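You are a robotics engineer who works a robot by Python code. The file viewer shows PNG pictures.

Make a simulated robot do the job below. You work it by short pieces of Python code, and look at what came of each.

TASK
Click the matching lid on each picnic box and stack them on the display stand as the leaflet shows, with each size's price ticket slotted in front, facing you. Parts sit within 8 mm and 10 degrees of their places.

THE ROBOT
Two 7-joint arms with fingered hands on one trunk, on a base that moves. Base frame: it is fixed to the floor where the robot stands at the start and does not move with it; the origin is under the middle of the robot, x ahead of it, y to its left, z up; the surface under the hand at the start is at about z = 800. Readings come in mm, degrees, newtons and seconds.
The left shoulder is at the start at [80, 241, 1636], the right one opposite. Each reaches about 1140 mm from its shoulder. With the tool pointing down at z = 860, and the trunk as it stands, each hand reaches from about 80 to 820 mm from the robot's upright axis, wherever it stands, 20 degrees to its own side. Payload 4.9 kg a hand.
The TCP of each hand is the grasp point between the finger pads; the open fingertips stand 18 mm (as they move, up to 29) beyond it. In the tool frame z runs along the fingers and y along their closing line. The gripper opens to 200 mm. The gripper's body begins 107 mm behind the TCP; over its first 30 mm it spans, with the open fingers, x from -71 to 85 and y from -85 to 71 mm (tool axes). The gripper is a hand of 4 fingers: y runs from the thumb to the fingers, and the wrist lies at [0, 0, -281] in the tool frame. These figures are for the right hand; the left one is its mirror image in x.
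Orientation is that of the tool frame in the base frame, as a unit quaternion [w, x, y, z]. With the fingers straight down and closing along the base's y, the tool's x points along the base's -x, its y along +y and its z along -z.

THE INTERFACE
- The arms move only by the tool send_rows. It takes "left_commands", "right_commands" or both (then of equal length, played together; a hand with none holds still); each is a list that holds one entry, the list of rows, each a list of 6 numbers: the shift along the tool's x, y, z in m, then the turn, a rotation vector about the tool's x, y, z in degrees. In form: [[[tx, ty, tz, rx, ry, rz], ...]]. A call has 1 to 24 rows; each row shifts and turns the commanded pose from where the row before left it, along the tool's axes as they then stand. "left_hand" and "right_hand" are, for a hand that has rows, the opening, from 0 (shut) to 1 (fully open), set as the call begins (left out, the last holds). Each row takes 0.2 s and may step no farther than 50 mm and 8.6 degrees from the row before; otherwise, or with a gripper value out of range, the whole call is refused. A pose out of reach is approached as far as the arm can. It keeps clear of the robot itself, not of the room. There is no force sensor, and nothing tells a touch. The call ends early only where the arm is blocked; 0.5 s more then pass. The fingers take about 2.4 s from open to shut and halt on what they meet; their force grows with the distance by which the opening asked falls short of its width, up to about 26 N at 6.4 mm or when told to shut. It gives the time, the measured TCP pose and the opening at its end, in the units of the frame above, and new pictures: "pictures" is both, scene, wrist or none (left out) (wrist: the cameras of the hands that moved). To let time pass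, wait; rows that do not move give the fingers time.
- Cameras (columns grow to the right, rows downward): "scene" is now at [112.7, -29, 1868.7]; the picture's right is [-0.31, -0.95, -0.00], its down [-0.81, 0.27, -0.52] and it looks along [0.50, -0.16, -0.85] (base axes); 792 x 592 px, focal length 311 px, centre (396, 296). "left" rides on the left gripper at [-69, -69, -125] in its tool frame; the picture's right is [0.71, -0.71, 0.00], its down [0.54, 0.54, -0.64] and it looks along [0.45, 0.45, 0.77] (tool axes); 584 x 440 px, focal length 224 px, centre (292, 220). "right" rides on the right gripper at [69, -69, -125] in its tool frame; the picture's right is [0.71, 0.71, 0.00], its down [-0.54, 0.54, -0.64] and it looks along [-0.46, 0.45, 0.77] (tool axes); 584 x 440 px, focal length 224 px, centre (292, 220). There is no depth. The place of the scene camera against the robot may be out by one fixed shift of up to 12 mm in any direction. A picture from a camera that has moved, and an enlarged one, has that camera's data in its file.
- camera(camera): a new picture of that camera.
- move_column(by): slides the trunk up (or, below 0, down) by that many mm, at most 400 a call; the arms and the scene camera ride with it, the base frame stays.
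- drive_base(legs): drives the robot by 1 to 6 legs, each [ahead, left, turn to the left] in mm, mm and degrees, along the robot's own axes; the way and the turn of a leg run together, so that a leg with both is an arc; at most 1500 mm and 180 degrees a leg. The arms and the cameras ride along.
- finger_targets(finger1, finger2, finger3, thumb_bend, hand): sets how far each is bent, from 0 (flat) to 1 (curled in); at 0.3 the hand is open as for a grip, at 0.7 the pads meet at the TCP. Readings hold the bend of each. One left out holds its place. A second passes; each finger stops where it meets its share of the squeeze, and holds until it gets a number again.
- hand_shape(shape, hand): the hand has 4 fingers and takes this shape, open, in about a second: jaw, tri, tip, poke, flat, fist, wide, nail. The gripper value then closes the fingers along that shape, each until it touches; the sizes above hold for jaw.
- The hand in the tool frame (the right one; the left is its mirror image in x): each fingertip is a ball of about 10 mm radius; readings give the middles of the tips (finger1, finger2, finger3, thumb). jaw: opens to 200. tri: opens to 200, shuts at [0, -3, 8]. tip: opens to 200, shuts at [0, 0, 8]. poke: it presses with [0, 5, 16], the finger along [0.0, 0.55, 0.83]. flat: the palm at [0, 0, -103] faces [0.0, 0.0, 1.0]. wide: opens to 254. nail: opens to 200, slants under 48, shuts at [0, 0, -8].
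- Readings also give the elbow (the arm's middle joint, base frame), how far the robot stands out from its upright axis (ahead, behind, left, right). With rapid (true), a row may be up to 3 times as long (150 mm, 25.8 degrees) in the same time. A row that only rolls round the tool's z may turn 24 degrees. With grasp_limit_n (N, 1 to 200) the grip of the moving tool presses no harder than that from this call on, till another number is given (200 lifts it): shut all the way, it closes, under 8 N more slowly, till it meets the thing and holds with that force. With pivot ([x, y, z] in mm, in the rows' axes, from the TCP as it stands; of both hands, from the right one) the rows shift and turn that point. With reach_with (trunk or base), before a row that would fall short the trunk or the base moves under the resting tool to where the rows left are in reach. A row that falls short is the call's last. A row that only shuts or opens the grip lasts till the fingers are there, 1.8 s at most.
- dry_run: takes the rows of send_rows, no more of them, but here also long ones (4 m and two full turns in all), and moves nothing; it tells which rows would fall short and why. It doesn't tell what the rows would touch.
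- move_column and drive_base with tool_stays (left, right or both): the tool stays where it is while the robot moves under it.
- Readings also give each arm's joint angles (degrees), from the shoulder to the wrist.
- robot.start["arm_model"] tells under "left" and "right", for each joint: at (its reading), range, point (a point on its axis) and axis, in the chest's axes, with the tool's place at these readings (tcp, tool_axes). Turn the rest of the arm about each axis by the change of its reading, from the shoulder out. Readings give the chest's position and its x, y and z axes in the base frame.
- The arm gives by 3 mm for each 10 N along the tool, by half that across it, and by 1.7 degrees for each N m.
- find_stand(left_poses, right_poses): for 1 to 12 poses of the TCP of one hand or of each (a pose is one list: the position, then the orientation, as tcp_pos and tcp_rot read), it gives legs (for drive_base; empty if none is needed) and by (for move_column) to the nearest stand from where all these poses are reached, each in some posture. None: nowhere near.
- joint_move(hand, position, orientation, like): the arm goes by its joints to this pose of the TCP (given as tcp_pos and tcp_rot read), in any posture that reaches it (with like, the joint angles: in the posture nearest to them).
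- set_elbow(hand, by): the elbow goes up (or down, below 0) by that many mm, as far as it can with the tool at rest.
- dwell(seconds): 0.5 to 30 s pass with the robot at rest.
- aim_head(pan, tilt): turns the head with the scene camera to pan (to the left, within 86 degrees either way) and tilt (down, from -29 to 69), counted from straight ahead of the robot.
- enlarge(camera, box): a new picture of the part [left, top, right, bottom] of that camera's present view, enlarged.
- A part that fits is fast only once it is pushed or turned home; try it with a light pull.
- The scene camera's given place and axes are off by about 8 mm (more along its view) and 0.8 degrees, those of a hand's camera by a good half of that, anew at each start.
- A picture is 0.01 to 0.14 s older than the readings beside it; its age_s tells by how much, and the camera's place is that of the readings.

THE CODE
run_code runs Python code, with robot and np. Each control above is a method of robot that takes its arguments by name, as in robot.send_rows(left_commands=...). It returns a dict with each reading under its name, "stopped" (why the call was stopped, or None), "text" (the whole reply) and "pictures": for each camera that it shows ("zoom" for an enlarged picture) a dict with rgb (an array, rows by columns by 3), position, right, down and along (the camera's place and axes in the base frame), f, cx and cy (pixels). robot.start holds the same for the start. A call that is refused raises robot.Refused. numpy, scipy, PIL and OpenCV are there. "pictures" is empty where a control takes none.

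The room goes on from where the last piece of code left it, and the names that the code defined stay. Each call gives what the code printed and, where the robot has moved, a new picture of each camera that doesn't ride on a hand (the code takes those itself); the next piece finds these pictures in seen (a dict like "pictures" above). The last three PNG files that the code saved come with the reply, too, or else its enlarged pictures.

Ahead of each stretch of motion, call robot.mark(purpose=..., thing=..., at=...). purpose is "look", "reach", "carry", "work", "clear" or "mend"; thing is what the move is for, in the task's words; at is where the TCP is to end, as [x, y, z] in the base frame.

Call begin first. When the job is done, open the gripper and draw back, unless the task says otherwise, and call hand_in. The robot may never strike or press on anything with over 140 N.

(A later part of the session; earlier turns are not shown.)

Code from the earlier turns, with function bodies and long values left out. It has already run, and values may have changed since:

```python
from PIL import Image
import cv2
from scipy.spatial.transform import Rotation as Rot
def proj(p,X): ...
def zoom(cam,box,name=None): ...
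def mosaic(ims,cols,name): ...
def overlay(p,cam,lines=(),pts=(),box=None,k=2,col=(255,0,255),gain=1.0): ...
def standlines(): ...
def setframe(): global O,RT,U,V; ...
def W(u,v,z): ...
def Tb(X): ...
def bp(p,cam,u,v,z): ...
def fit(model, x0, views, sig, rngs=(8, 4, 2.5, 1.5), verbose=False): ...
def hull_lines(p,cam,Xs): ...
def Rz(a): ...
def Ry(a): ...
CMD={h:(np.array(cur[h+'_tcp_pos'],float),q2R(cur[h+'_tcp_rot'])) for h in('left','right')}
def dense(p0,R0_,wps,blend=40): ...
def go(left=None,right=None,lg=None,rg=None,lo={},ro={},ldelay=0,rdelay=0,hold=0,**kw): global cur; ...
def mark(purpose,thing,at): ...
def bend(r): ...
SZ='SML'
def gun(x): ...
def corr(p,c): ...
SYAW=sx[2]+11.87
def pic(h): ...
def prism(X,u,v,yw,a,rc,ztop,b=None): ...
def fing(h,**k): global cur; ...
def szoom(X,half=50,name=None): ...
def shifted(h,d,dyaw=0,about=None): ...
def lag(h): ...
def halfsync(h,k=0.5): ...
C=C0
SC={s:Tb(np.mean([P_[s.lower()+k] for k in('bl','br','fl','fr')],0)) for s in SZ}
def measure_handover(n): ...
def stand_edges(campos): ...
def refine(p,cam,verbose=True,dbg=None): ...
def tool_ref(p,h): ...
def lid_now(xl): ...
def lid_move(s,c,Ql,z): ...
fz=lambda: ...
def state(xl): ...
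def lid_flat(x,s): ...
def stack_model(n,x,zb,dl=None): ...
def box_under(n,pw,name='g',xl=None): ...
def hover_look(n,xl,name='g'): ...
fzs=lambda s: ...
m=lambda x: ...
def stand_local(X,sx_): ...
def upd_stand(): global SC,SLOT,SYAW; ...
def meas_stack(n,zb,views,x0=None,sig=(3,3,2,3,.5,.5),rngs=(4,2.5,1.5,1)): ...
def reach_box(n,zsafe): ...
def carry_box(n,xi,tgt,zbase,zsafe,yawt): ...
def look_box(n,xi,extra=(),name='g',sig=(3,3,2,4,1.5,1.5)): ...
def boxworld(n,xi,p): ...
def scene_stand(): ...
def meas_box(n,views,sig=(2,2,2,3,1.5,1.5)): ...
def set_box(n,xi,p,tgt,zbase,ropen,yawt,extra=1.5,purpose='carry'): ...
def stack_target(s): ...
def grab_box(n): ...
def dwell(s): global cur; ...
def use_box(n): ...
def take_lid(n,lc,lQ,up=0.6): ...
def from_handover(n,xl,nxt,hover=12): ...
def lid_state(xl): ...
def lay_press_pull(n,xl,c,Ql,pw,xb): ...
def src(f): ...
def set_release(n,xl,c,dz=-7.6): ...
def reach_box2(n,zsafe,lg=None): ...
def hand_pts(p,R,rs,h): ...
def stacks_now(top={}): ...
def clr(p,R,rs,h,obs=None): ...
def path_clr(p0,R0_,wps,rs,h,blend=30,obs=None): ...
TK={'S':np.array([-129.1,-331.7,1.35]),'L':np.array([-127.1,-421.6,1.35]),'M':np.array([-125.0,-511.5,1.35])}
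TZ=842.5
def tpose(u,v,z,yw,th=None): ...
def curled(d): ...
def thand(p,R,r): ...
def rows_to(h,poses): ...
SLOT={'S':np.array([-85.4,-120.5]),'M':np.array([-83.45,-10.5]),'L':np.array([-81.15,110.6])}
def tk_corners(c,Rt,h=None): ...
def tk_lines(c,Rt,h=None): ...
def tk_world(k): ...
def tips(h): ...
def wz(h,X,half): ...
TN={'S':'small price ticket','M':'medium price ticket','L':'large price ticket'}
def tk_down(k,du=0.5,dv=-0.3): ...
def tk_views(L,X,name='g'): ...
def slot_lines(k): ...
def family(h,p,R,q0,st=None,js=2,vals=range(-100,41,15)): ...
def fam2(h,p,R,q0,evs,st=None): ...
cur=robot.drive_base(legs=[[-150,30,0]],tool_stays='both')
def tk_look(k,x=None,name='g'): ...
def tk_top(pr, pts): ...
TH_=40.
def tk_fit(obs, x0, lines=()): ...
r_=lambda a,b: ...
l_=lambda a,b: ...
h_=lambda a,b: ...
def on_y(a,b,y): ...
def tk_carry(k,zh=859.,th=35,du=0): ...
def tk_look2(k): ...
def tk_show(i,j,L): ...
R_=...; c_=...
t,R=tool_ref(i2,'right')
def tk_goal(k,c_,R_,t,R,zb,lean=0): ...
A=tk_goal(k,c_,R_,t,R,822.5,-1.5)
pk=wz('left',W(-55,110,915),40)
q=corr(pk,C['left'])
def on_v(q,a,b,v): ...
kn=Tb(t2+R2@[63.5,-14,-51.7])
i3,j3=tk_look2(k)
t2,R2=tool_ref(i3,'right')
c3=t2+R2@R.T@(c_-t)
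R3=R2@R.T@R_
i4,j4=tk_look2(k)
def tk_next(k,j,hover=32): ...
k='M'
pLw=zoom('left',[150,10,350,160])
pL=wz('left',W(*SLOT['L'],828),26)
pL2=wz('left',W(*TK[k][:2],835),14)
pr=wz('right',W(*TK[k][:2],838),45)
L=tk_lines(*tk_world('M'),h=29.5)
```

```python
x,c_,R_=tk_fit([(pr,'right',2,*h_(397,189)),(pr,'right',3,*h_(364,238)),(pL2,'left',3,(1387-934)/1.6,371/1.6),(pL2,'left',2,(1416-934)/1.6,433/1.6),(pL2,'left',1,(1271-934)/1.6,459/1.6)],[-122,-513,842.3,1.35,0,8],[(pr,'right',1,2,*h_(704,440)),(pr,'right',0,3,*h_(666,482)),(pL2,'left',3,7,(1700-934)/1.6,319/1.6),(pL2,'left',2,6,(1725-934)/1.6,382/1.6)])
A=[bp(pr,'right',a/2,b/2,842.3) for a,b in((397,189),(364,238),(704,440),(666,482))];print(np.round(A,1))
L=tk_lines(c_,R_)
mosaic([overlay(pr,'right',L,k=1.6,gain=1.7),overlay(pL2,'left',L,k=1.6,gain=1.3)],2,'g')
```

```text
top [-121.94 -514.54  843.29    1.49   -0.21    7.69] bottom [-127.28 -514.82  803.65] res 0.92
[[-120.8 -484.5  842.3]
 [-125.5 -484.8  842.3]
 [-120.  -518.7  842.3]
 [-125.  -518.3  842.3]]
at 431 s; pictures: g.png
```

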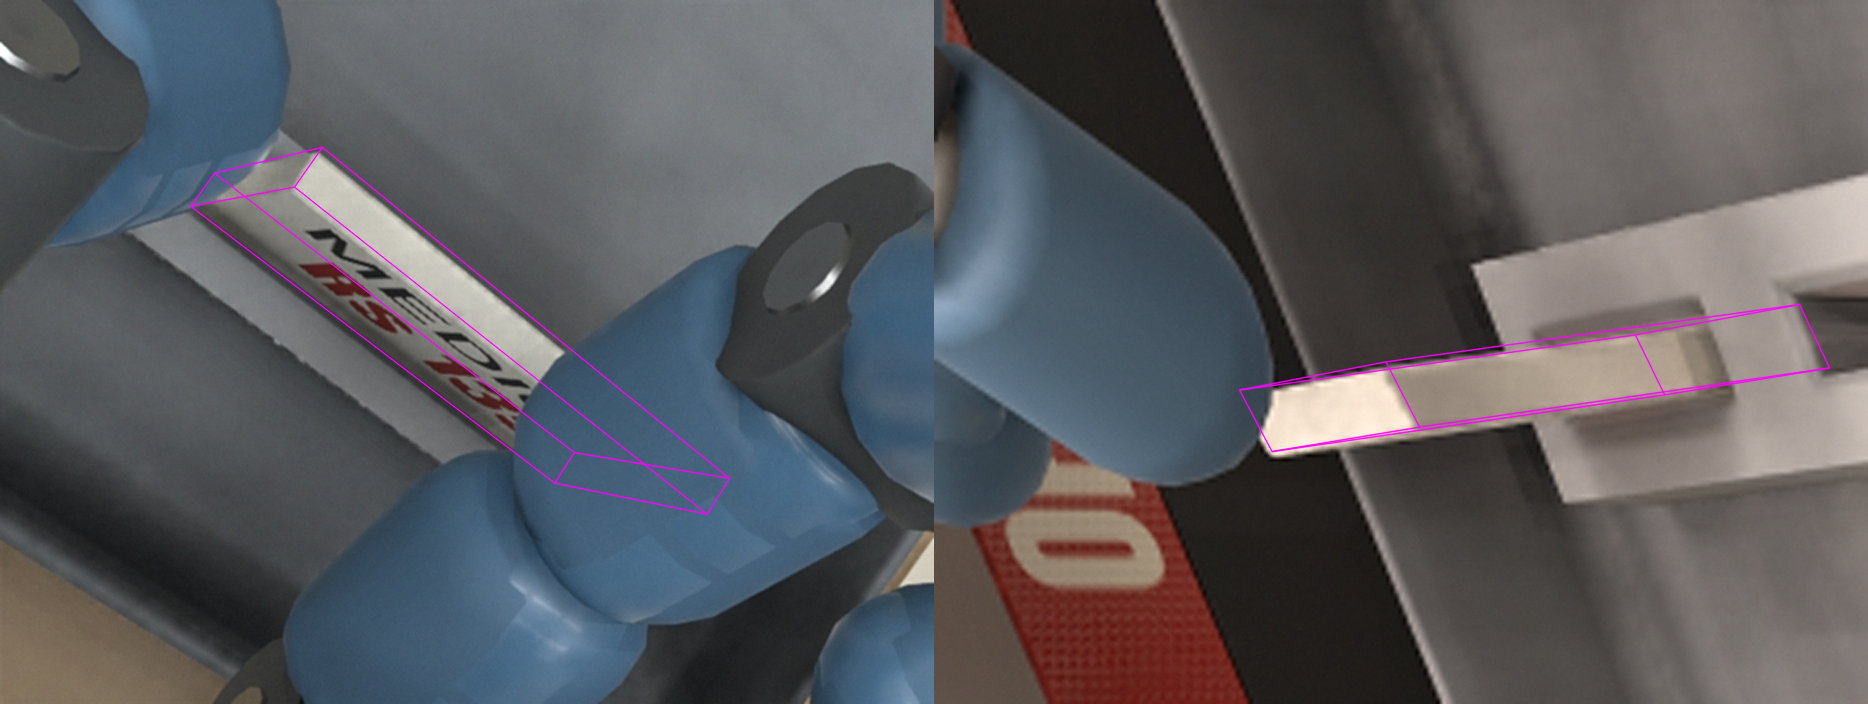

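```python
halfsync('right',.6)
P=tpose(-123.5,-514.3,TZ-7.5,1.4,29);mark('reach',TN[k],P[0])
go(right=[(P[0]+[0,0,17],P[1]),P],ro=dict(v=12,v0=9,v1=4,acc=4,blend=6));l=lag('right');print('lag',l,[Tb(x).round(1) for x in tips('right')])
assert l[2]<2.5
fing('right',finger2=bend(35.8),thumb=bend(35.8))
i1=zoom('right',[236,160,348,244]);j1=wz('left',W(*TK[k][:2],835),18)
mosaic([overlay(i1,'right',L,k=1.6,gain=1.7),overlay(j1,'left',L,k=1.6,gain=1.2)],2,'g');print([Tb(x).round(1) for x in tips('right')])
```

```text
rows 6 t 432.7
right tcp [-126.4 -514.5  842.8] meas-cmd [ 1.  -0.1  0.8] [-0.1 -0.1  0.3] w 36.7 q [29, 11, 12, 70, 21, -60, 39]
lag [ 0.49 -0.64  0.7 ] [array([-125.6, -515.4,  857. ]), array([-121.8, -564. ,  835.5]), array([-138.7, -515.4,  851.4]), array([-124.9, -467.3,  835.4])]
right bend [0.76, 0.58, 0.77, 0.58] tips [[8.1, 0.4, -11.9], [-0.7, 39.4, 8.9], [-6.1, 0.1, -13.3], [-0.2, -37.5, 7.1]] w 27.2 None
[array([-127.3, -513.4,  857.3]), array([-123.9, -552.4,  834.9]), array([-140.4, -513.5,  851.6]), array([-126.3, -475.5,  836.5])]
at 434 s; pictures: scene, g.png
```

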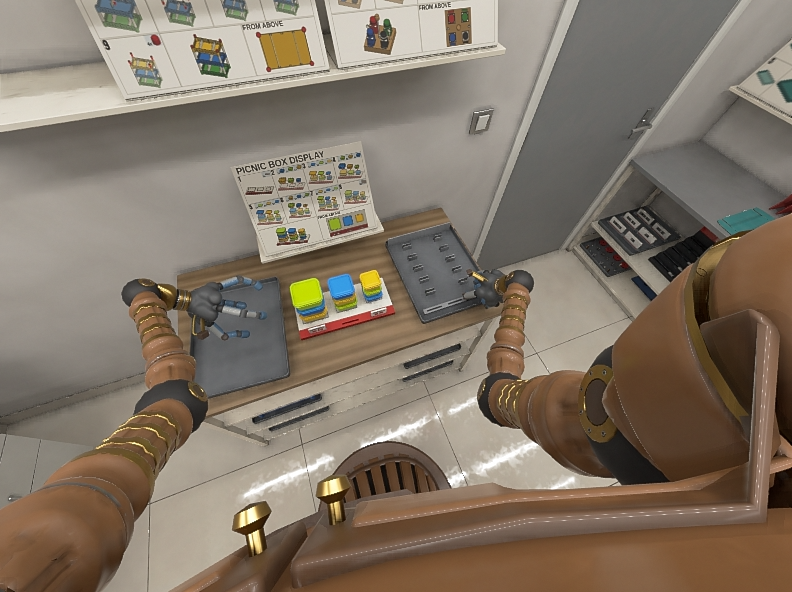

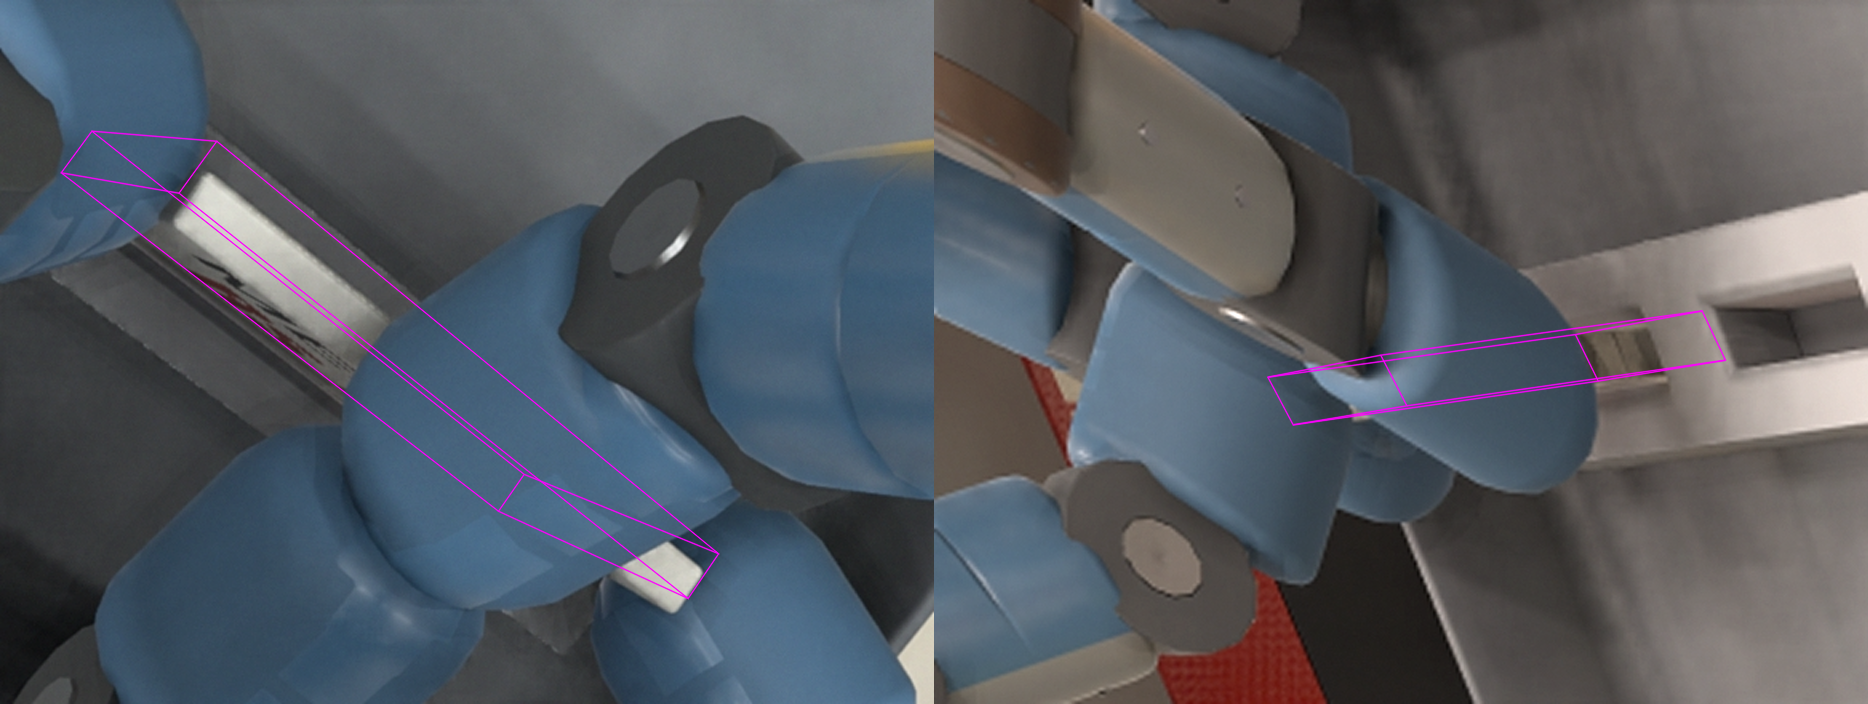

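```python
def tk_carry(k,zh=859.,th=35,du=0,lean=0):
    p0,R0_=CMD['right'];su,sv=SLOT[k];P=tpose(su+du,sv,zh,SYAW,th);mark('carry',TN[k],tpose(su,sv,838,SYAW,th)[0])
    w=[shifted('right',[22*np.tan(np.radians(lean)),0,22]),shifted('right',[3,4,58]),tpose(-112,-260,900,0,th),tpose(su-10,sv-10,896,SYAW,th),P]
    at,T=dense(p0,R0_,w,22);ob=stacks_now()
    cl=min(float(prism(np.vstack(list(thand(*at(t),38).values())),*o).min()-12) for t in np.linspace(0,T,80) for o in ob.values());print('clearance',cl);assert cl>7
    go(right=w,ro=dict(v=40,v0=5,acc=7,v1=6,blend=22));print(cur['right_fingertips'])
tk_carry(k,858,35,0,5)
i2,j2=tk_look2(k);tk_show(i2,j2,slot_lines(k))
```

```text
clearance 17.707624695615895
rows 20 t 439.1
right tcp [-87.5 -11.8 865.2] meas-cmd [ 0.6 -1.3  0.6] [-0.1 -0.  -0. ] w 28.3 q [0, 0, -24, 83, -17, -51, 121]
[[8.1, 0.4, -11.9], [1.3, 38.3, 8.7], [-6.1, 0.1, -13.3], [0.0, -37.1, 8.4]]
refine left shift [-0.64  0.54  0.52] 251 0.19
refine right shift [1.81 0.21 1.17] 177 0.2
pinch [-82.04 -11.06 859.87] lag [0.57 0.07 1.95]
at 439 s; pictures: scene, g.png, g0.png
```

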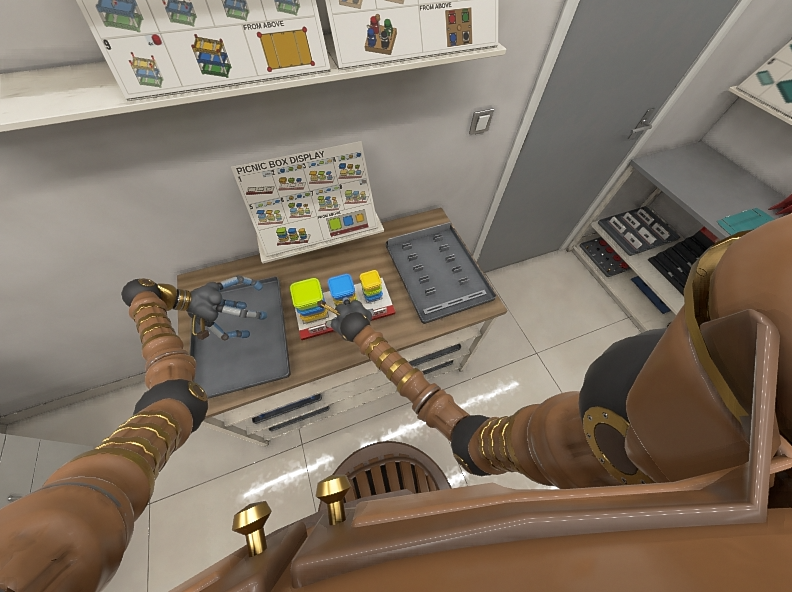

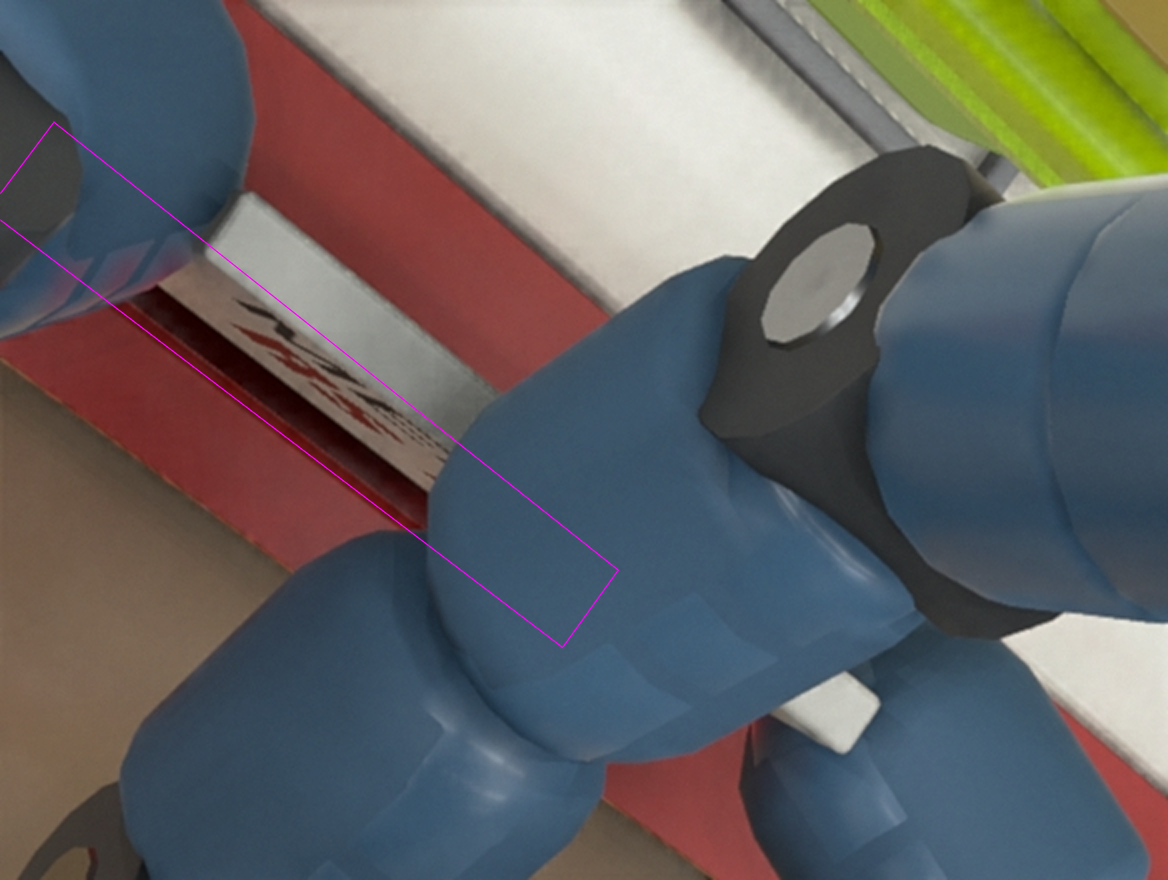

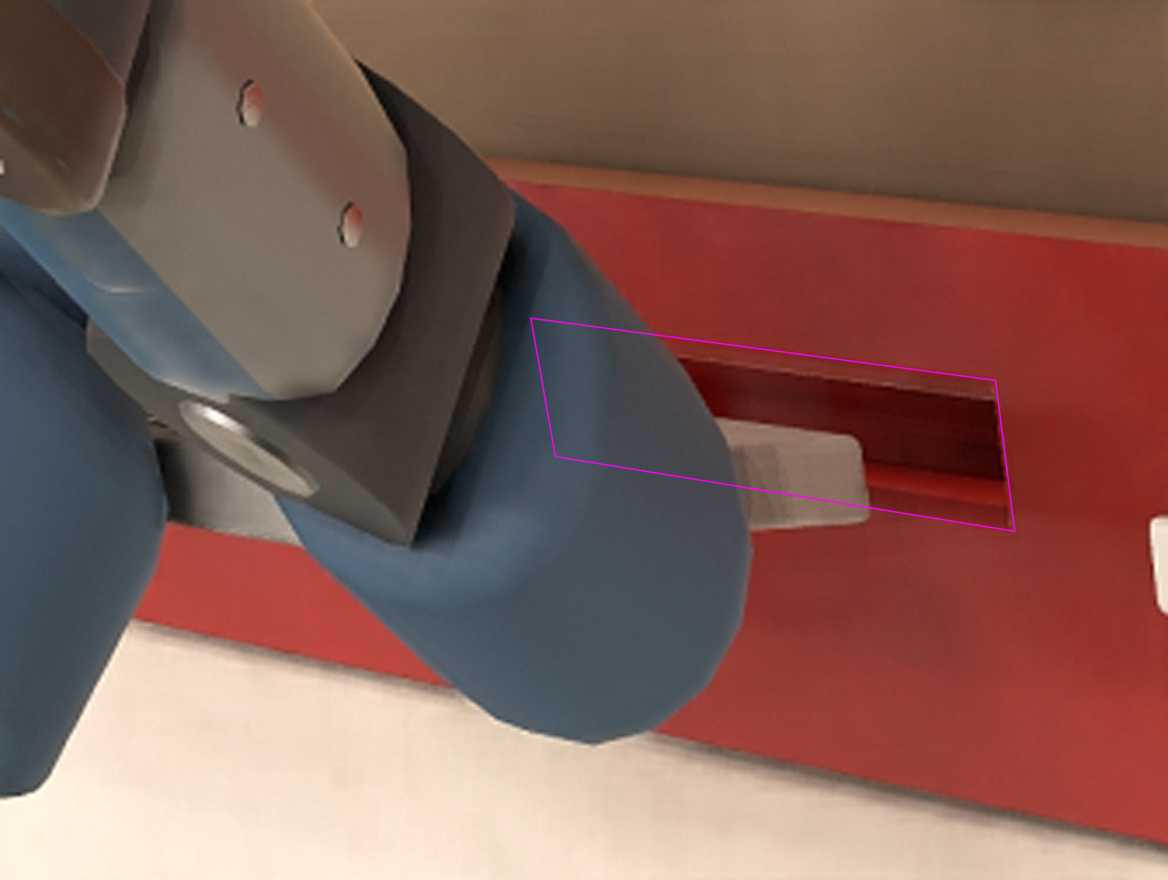

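```python
x,c_,R_=tk_fit([(i2,'right',2,*h_(251,189)),(i2,'right',3,*h_(205,252)),(i2,'right',1,*h_(882,702)),(i2,'right',0,*h_(845,755)),(j2,'left',7,*h_(859,435)),(j2,'left',6,*h_(872,521))],[-82,-11,868,-1,0,0],[(i2,'right',4,7,*h_(158,286)),(i2,'right',4,7,*h_(428,491)),(j2,'left',4,7,*h_(716,417)),(j2,'left',2,6,*h_(750,531)),(j2,'left',1,2,*h_(168,521)),(j2,'left',1,2,*h_(302,545))])
assert abs(x[3]-SYAW)<3 and abs(x[4])<3 and abs(x[5])<4
t,R=tool_ref(i2,'right');CMD['right']=(t,R)
go(right=[tk_goal(k,c_,R_,t,R,822.5),tk_goal(k,c_,R_,t,R,813.5)],ro=dict(v=5,v0=5,v1=2.5,acc=1.5,blend=2));print(cur['right_fingertips'])
i3,j3=tk_look2(k);t2,R2=tool_ref(i3,'right')
c3=t2+R2@R.T@(c_-t);R3=R2@R.T@R_;print('bottom',Tb(c3-TH_*R3[:,2]),Rot.from_matrix(RT.T@R3).as_euler('zxy',degrees=True))
tk_show(i3,j3,tk_lines(c3,R3)+slot_lines(k))
```

```text
top [-82.32 -11.29 868.05  -0.78   0.48  -0.02] bottom [-82.3  -10.95 828.05] res 0.22
rows 4 t 440.2
right tcp [-90.7  -9.6 850.5] meas-cmd [-2.1 -0.  -1.4] [-0.1  0.2 -0.3] w 28.3 q [-1, 1, -25, 80, -19, -50, 124]
[[8.1, 0.4, -11.9], [1.3, 38.3, 8.7], [-6.1, 0.1, -13.3], [0.0, -37.1, 8.4]]
refine left shift [-0.66  0.46  0.48] 252 0.18
refine right shift [0.41 0.25 1.06] 170 0.2
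pinch [-83.41  -9.84 844.8 ] lag [-0.21  0.52 -0.5 ]
bottom [-83.81 -10.01 812.98] [-1.28 -0.01  0.21]
at 440 s; pictures: scene, g.png, g0.png
```

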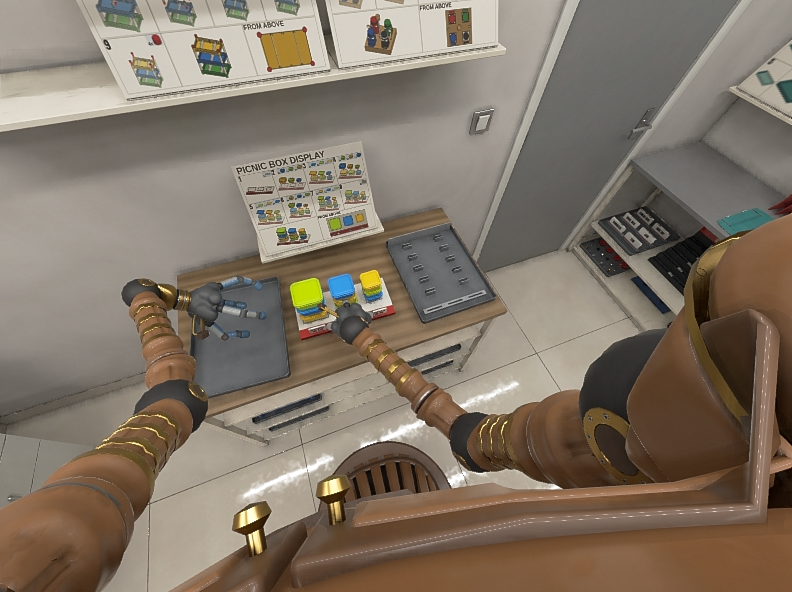

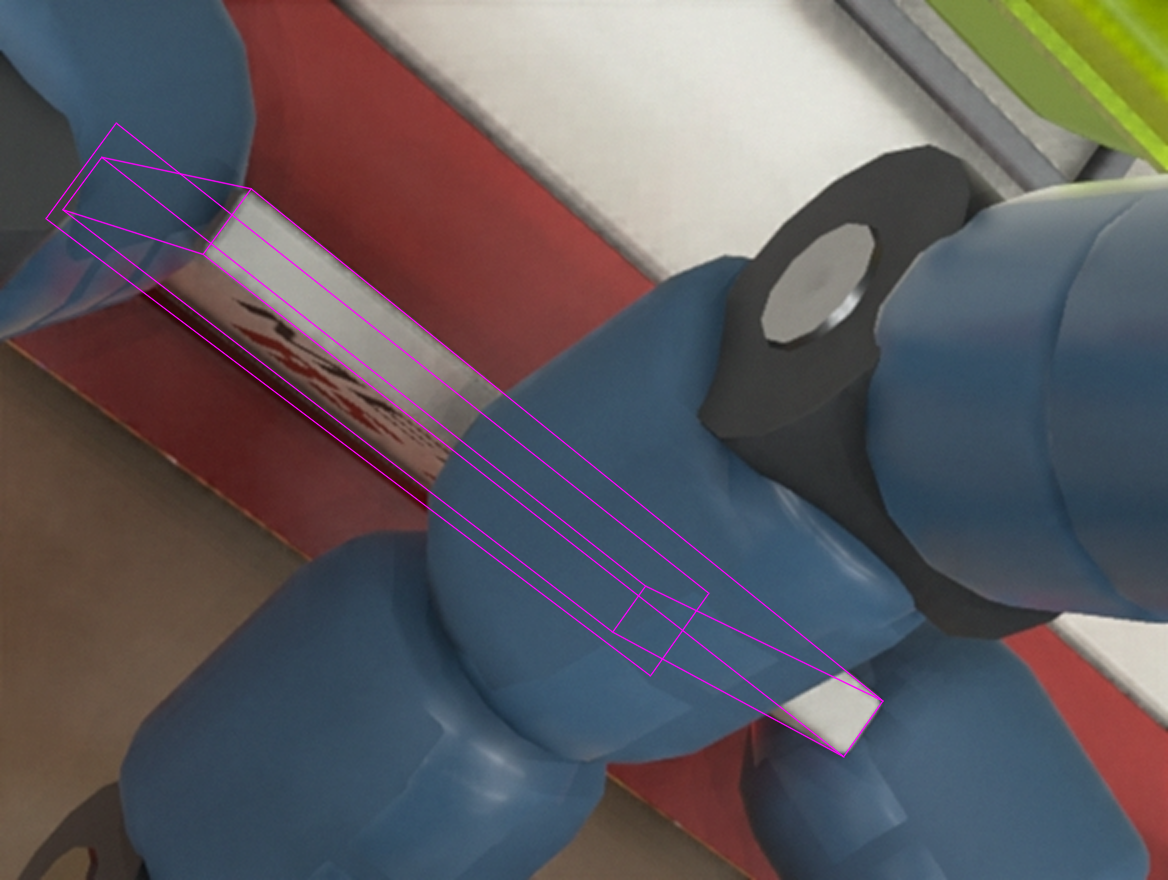

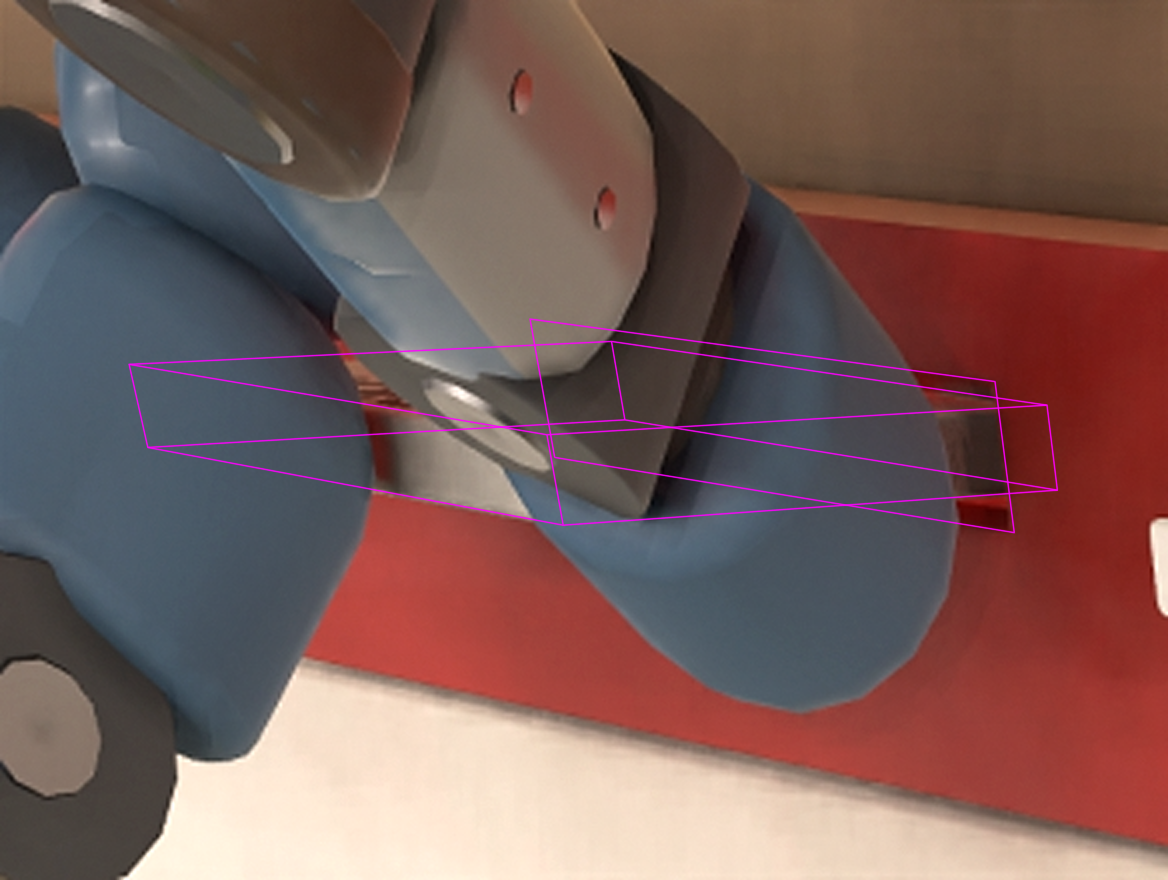

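```python
go(right=[shifted('right',[0.2,-0.3,-6.6])],ro=dict(v=3,v0=3,v1=2,acc=1))
PK=tpose(-190,-330,1010,0)
mark('clear',TN[k],PK[0])
fing('right',finger2=bend(46),thumb=bend(46))
go(right=[shifted('right',[-6,0,28]),tpose(-135,-45,925,0)],ro=dict(v=30,v0=7,acc=9,v1=22,blend=20))
go(right=[PK],rg=0.5,ro=dict(v=42,v0=20,acc=10,v1=8))
ps=szoom(W(-20,0,870),46);refine(ps,'scene')
Image.fromarray(cv2.resize(ps['rgb'],None,fx=1.7,fy=1.7,interpolation=cv2.INTER_CUBIC)).save('g.png')
pLw=zoom('left',[120,10,360,210]);refine(pLw,'left')
L=sum([tk_lines(W(*SLOT[j],847),RT@Rz(SYAW),28.8) for j in SZ],[])
Image.fromarray(overlay(pLw,'left',L+standlines(),k=2)).save('g0.png')
```

```text
rows 3 t 441.3
right tcp [-87.9 -10.7 844.8] meas-cmd [ 0.5 -0.9 -0.5] [ 0.1  0.1 -0.2] w 28.2 q [-1, 2, -25, 78, -19, -49, 124]
right bend [0.76, 0.55, 0.77, 0.55] tips [[8.1, 0.4, -11.9], [0.3, 48.1, 8.0], [-6.1, 0.1, -13.3], [0.6, -47.0, 8.0]] w 37.2 None
rows 6 t 444.0
right tcp [-141.   -44.1  930.1] meas-cmd [-1.4  0.9 -1.5] [-0.   0.1 -0.3] w 37.2 q [6, -10, -24, 101, -15, -58, 109]
rows 10 t 446.7
right tcp [-196.7 -331.2 1015.4] meas-cmd [-2.1 -1.2 -1.2] [ 0. -0. -0.] w 99.7 q [17, -14, 6, 117, 16, -71, 66]
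refine scene shift [ 0.94 -0.14 -1.53] 372 0.17
refine left shift [-1.03  0.11  0.48] 331 0.31
at 447 s; pictures: scene, g.png, g0.png
```

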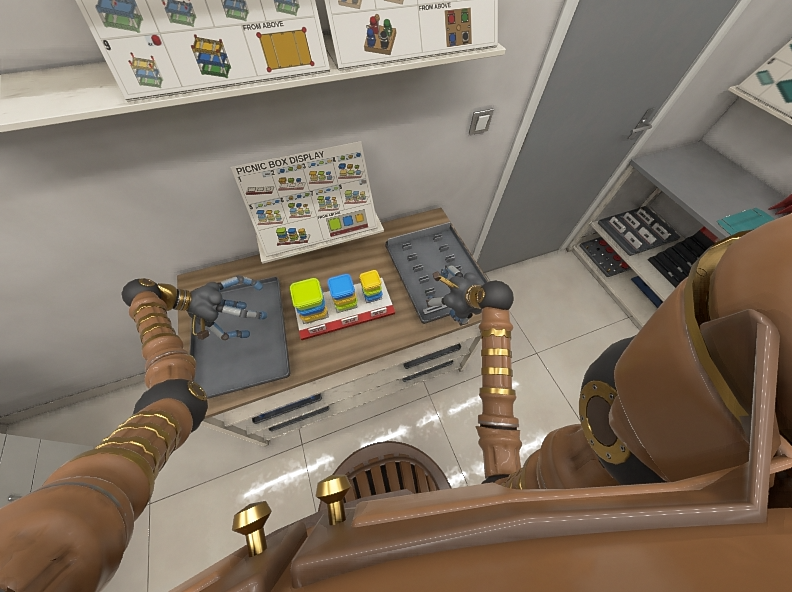

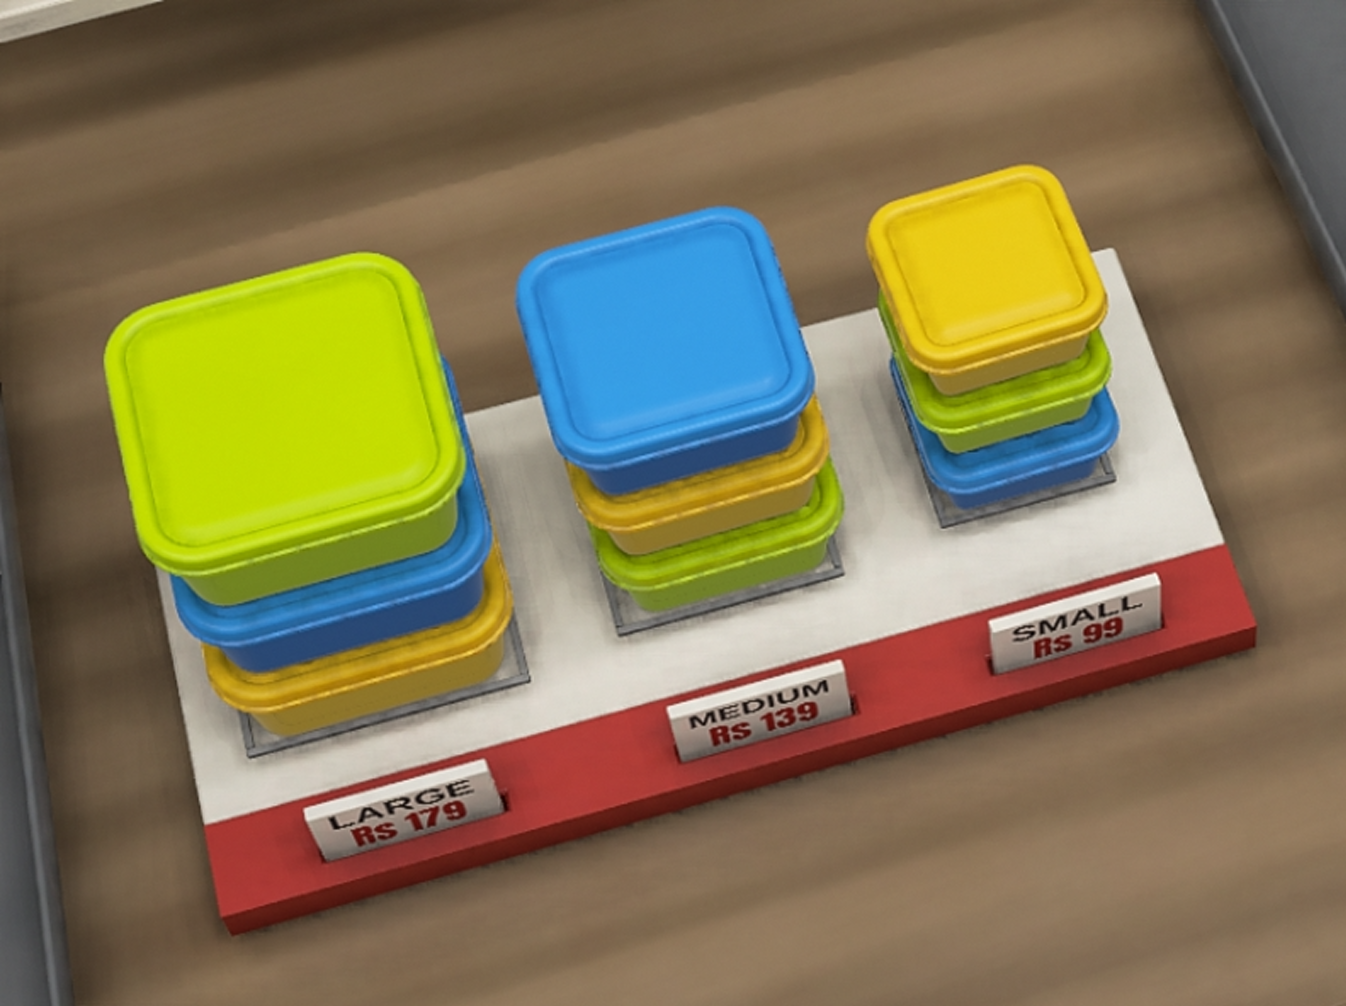

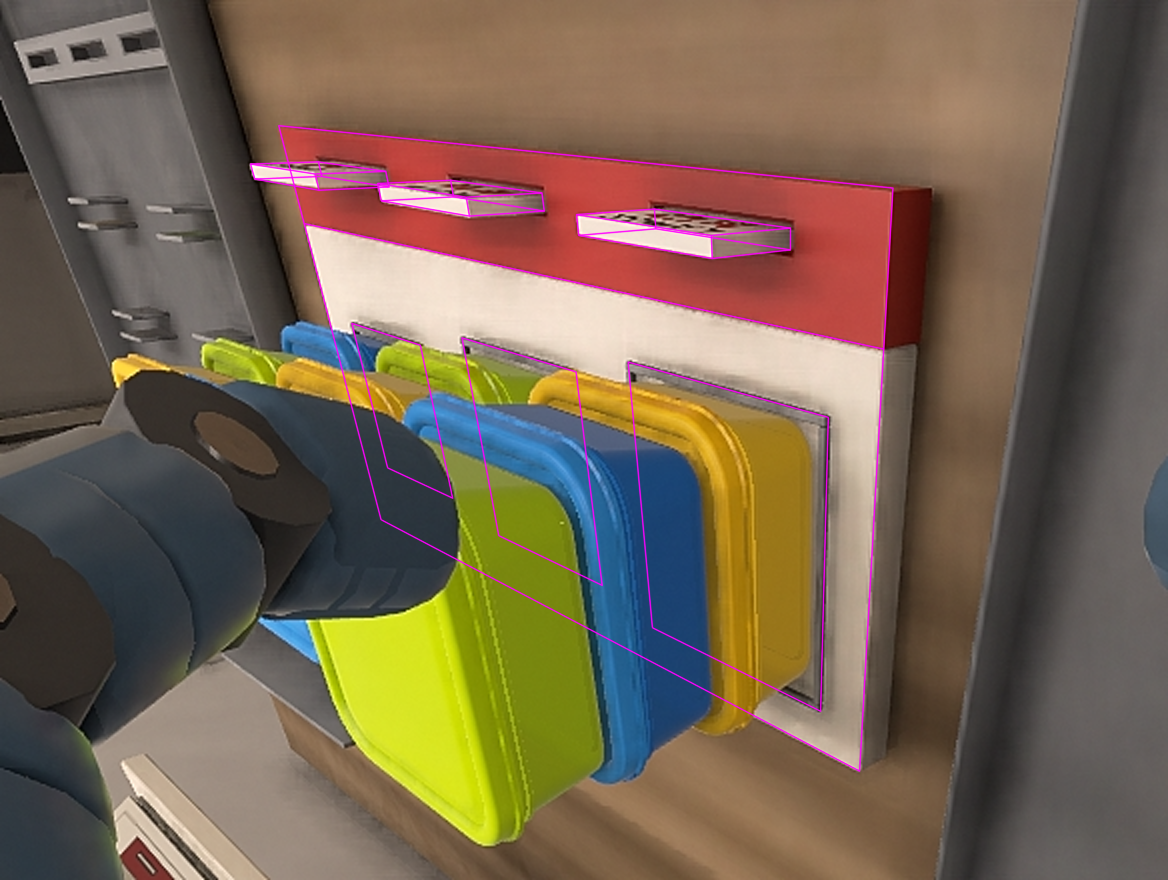

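```python
ZL_={'S':[851,887,923.5],'M':[855.3,895,935],'L':[859.7,903.5,947.5]};COL={'S':'bgy','M':'gyb','L':'ybg'}
X=[lid_flat([*SC[s_][:2],z,SYAW,0,0],s_) for s_ in SZ for z in ZL_[s_]]
Image.fromarray(overlay(ps,'scene',hull_lines(ps,'scene',X),k=1.7)).save('g.png')
for s_ in SZ:
    x,e=fit(lambda x:[(COL[s_][2],lid_flat(x,s_))],[*SC[s_][:2],ZL_[s_][2],SYAW,0,0],[(ps,'scene')],[4,4,.5,4,.3,.3],rngs=(4,2.5,1.5));print(s_,'top lid off frame',(x[:2]-SC[s_][:2]).round(1),'yaw',round(x[3]-SYAW,1),e)
pl=zoom('scene',[245,190,385,262]);Image.fromarray(cv2.resize(pl['rgb'],None,fx=1.7,fy=1.7,interpolation=cv2.INTER_CUBIC)).save('g0.png')
pr=pic('right');uv=proj(corr(pr,C['right']),W(0,-20,880))[0];print(uv)
Image.fromarray(overlay(pr,'right',[],k=2,gain=1.3)).save('g1.png')
```

```text
S top lid off frame [0.6 1.3] yaw 2.5 (59, 0.18)
M top lid off frame [-1.3  0.3] yaw 0.6 (69, 0.08)
L top lid off frame [-3.3  0.1] yaw 0.5 (76, 0.07)
[  40.99 -328.75]
at 447 s; pictures: g.png, g0.png, g1.png
```

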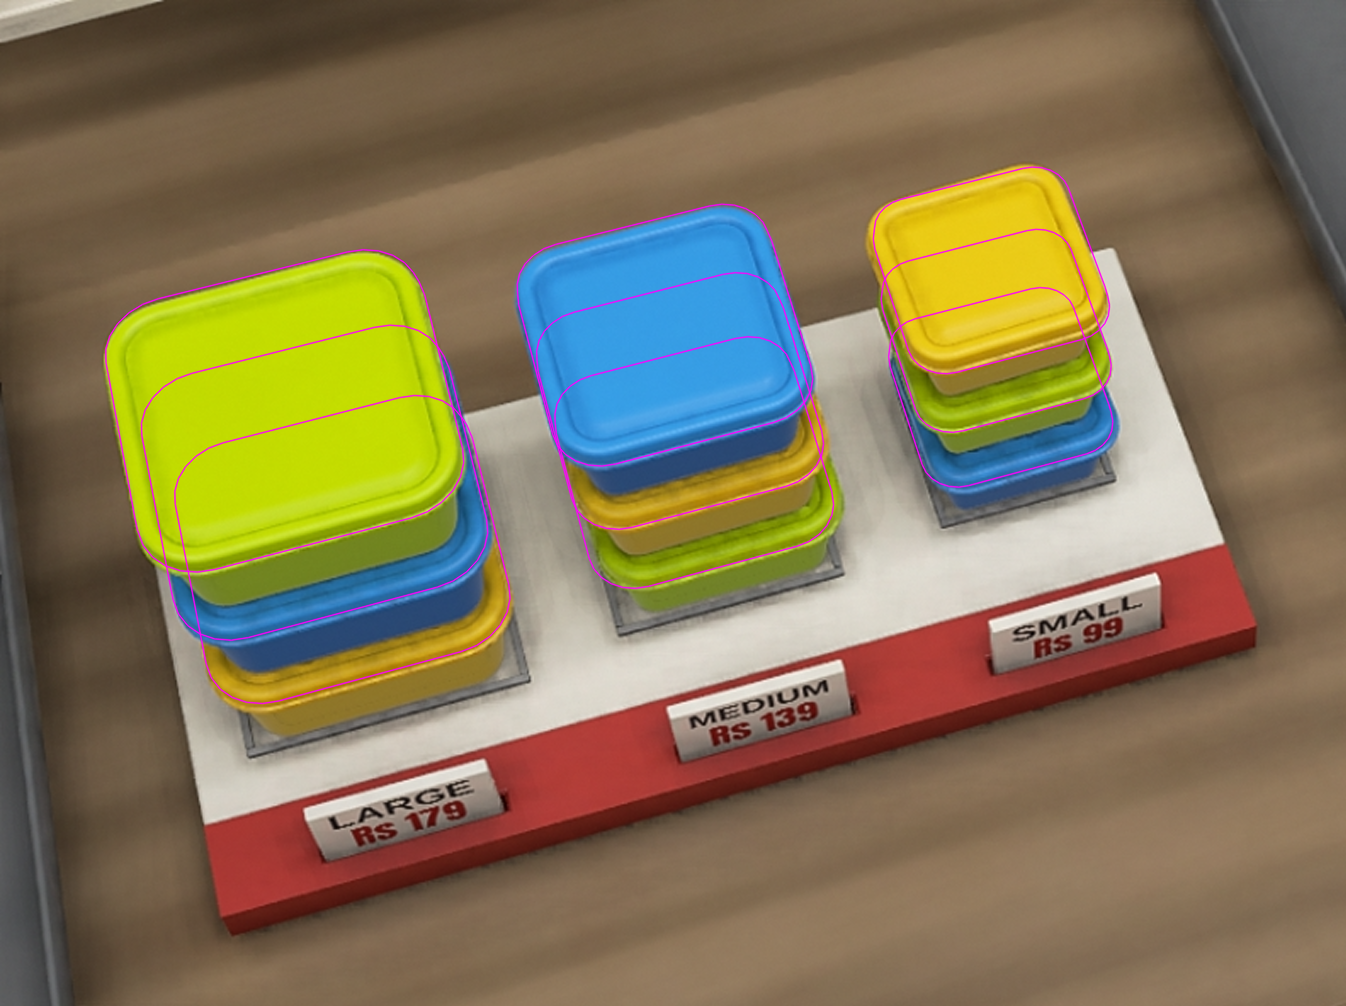

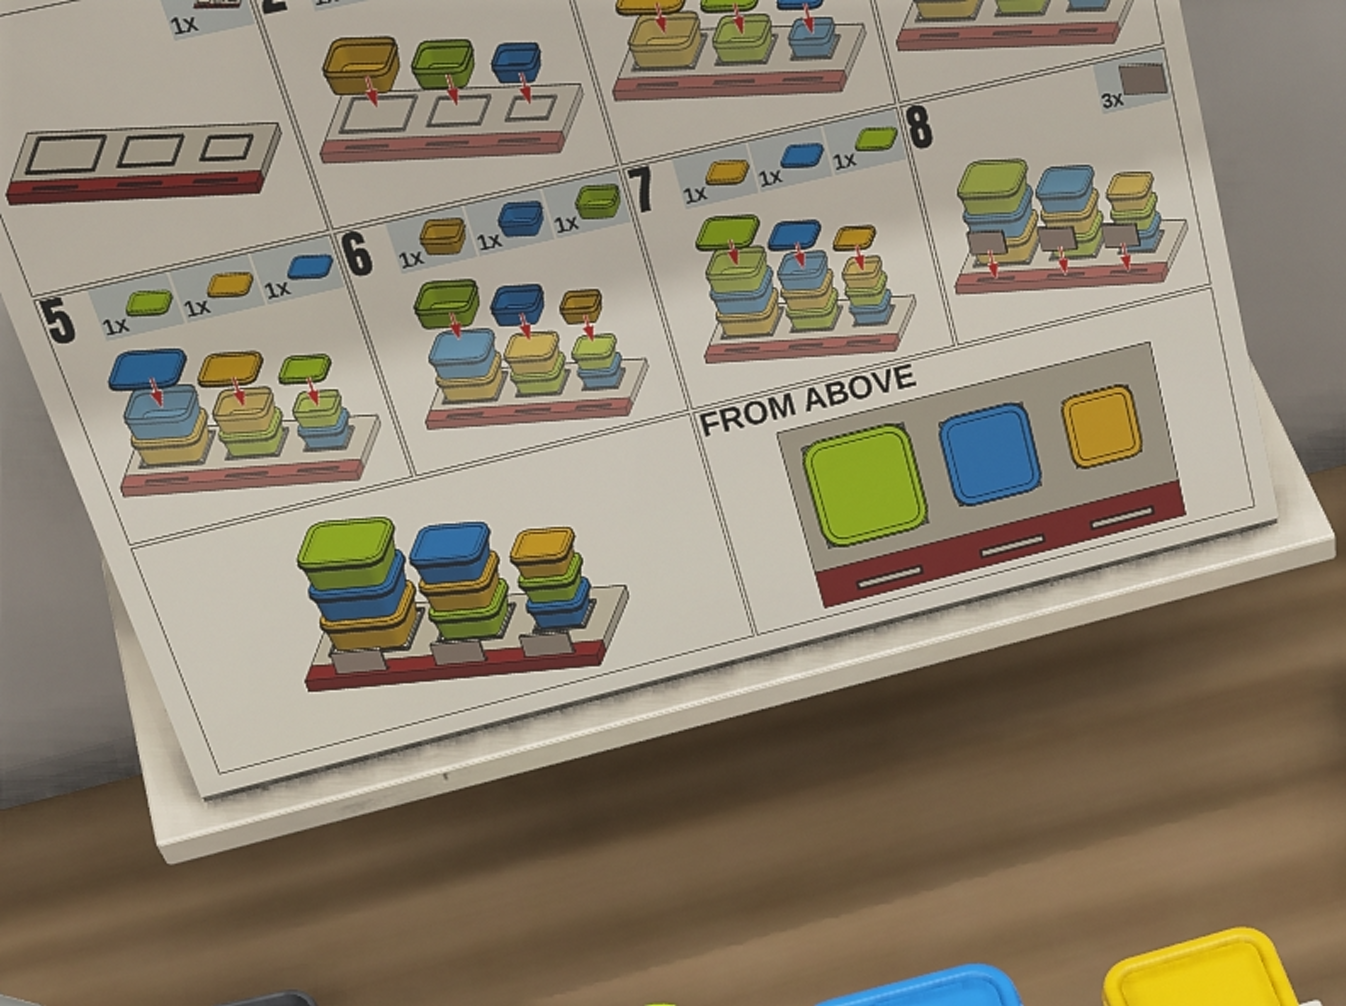

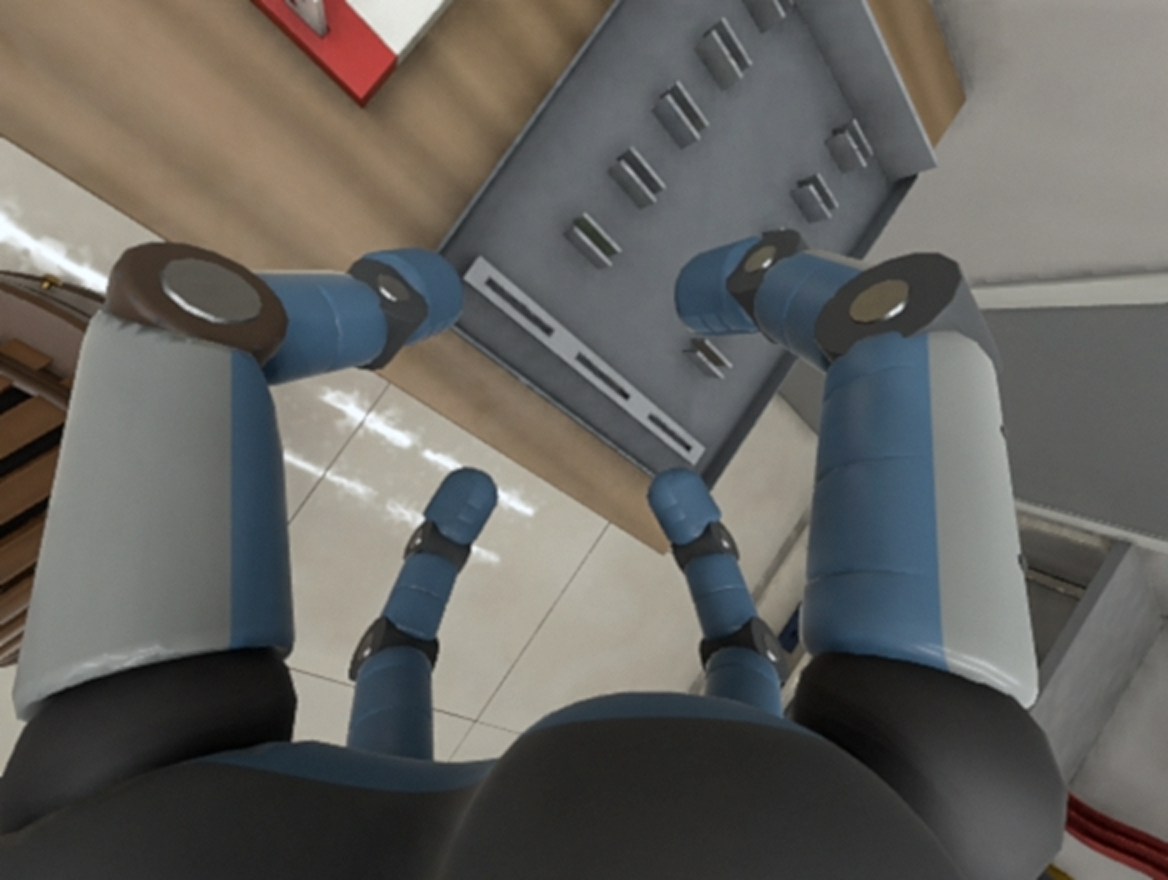

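Request:
hand_in()

```text
Handed in.
```

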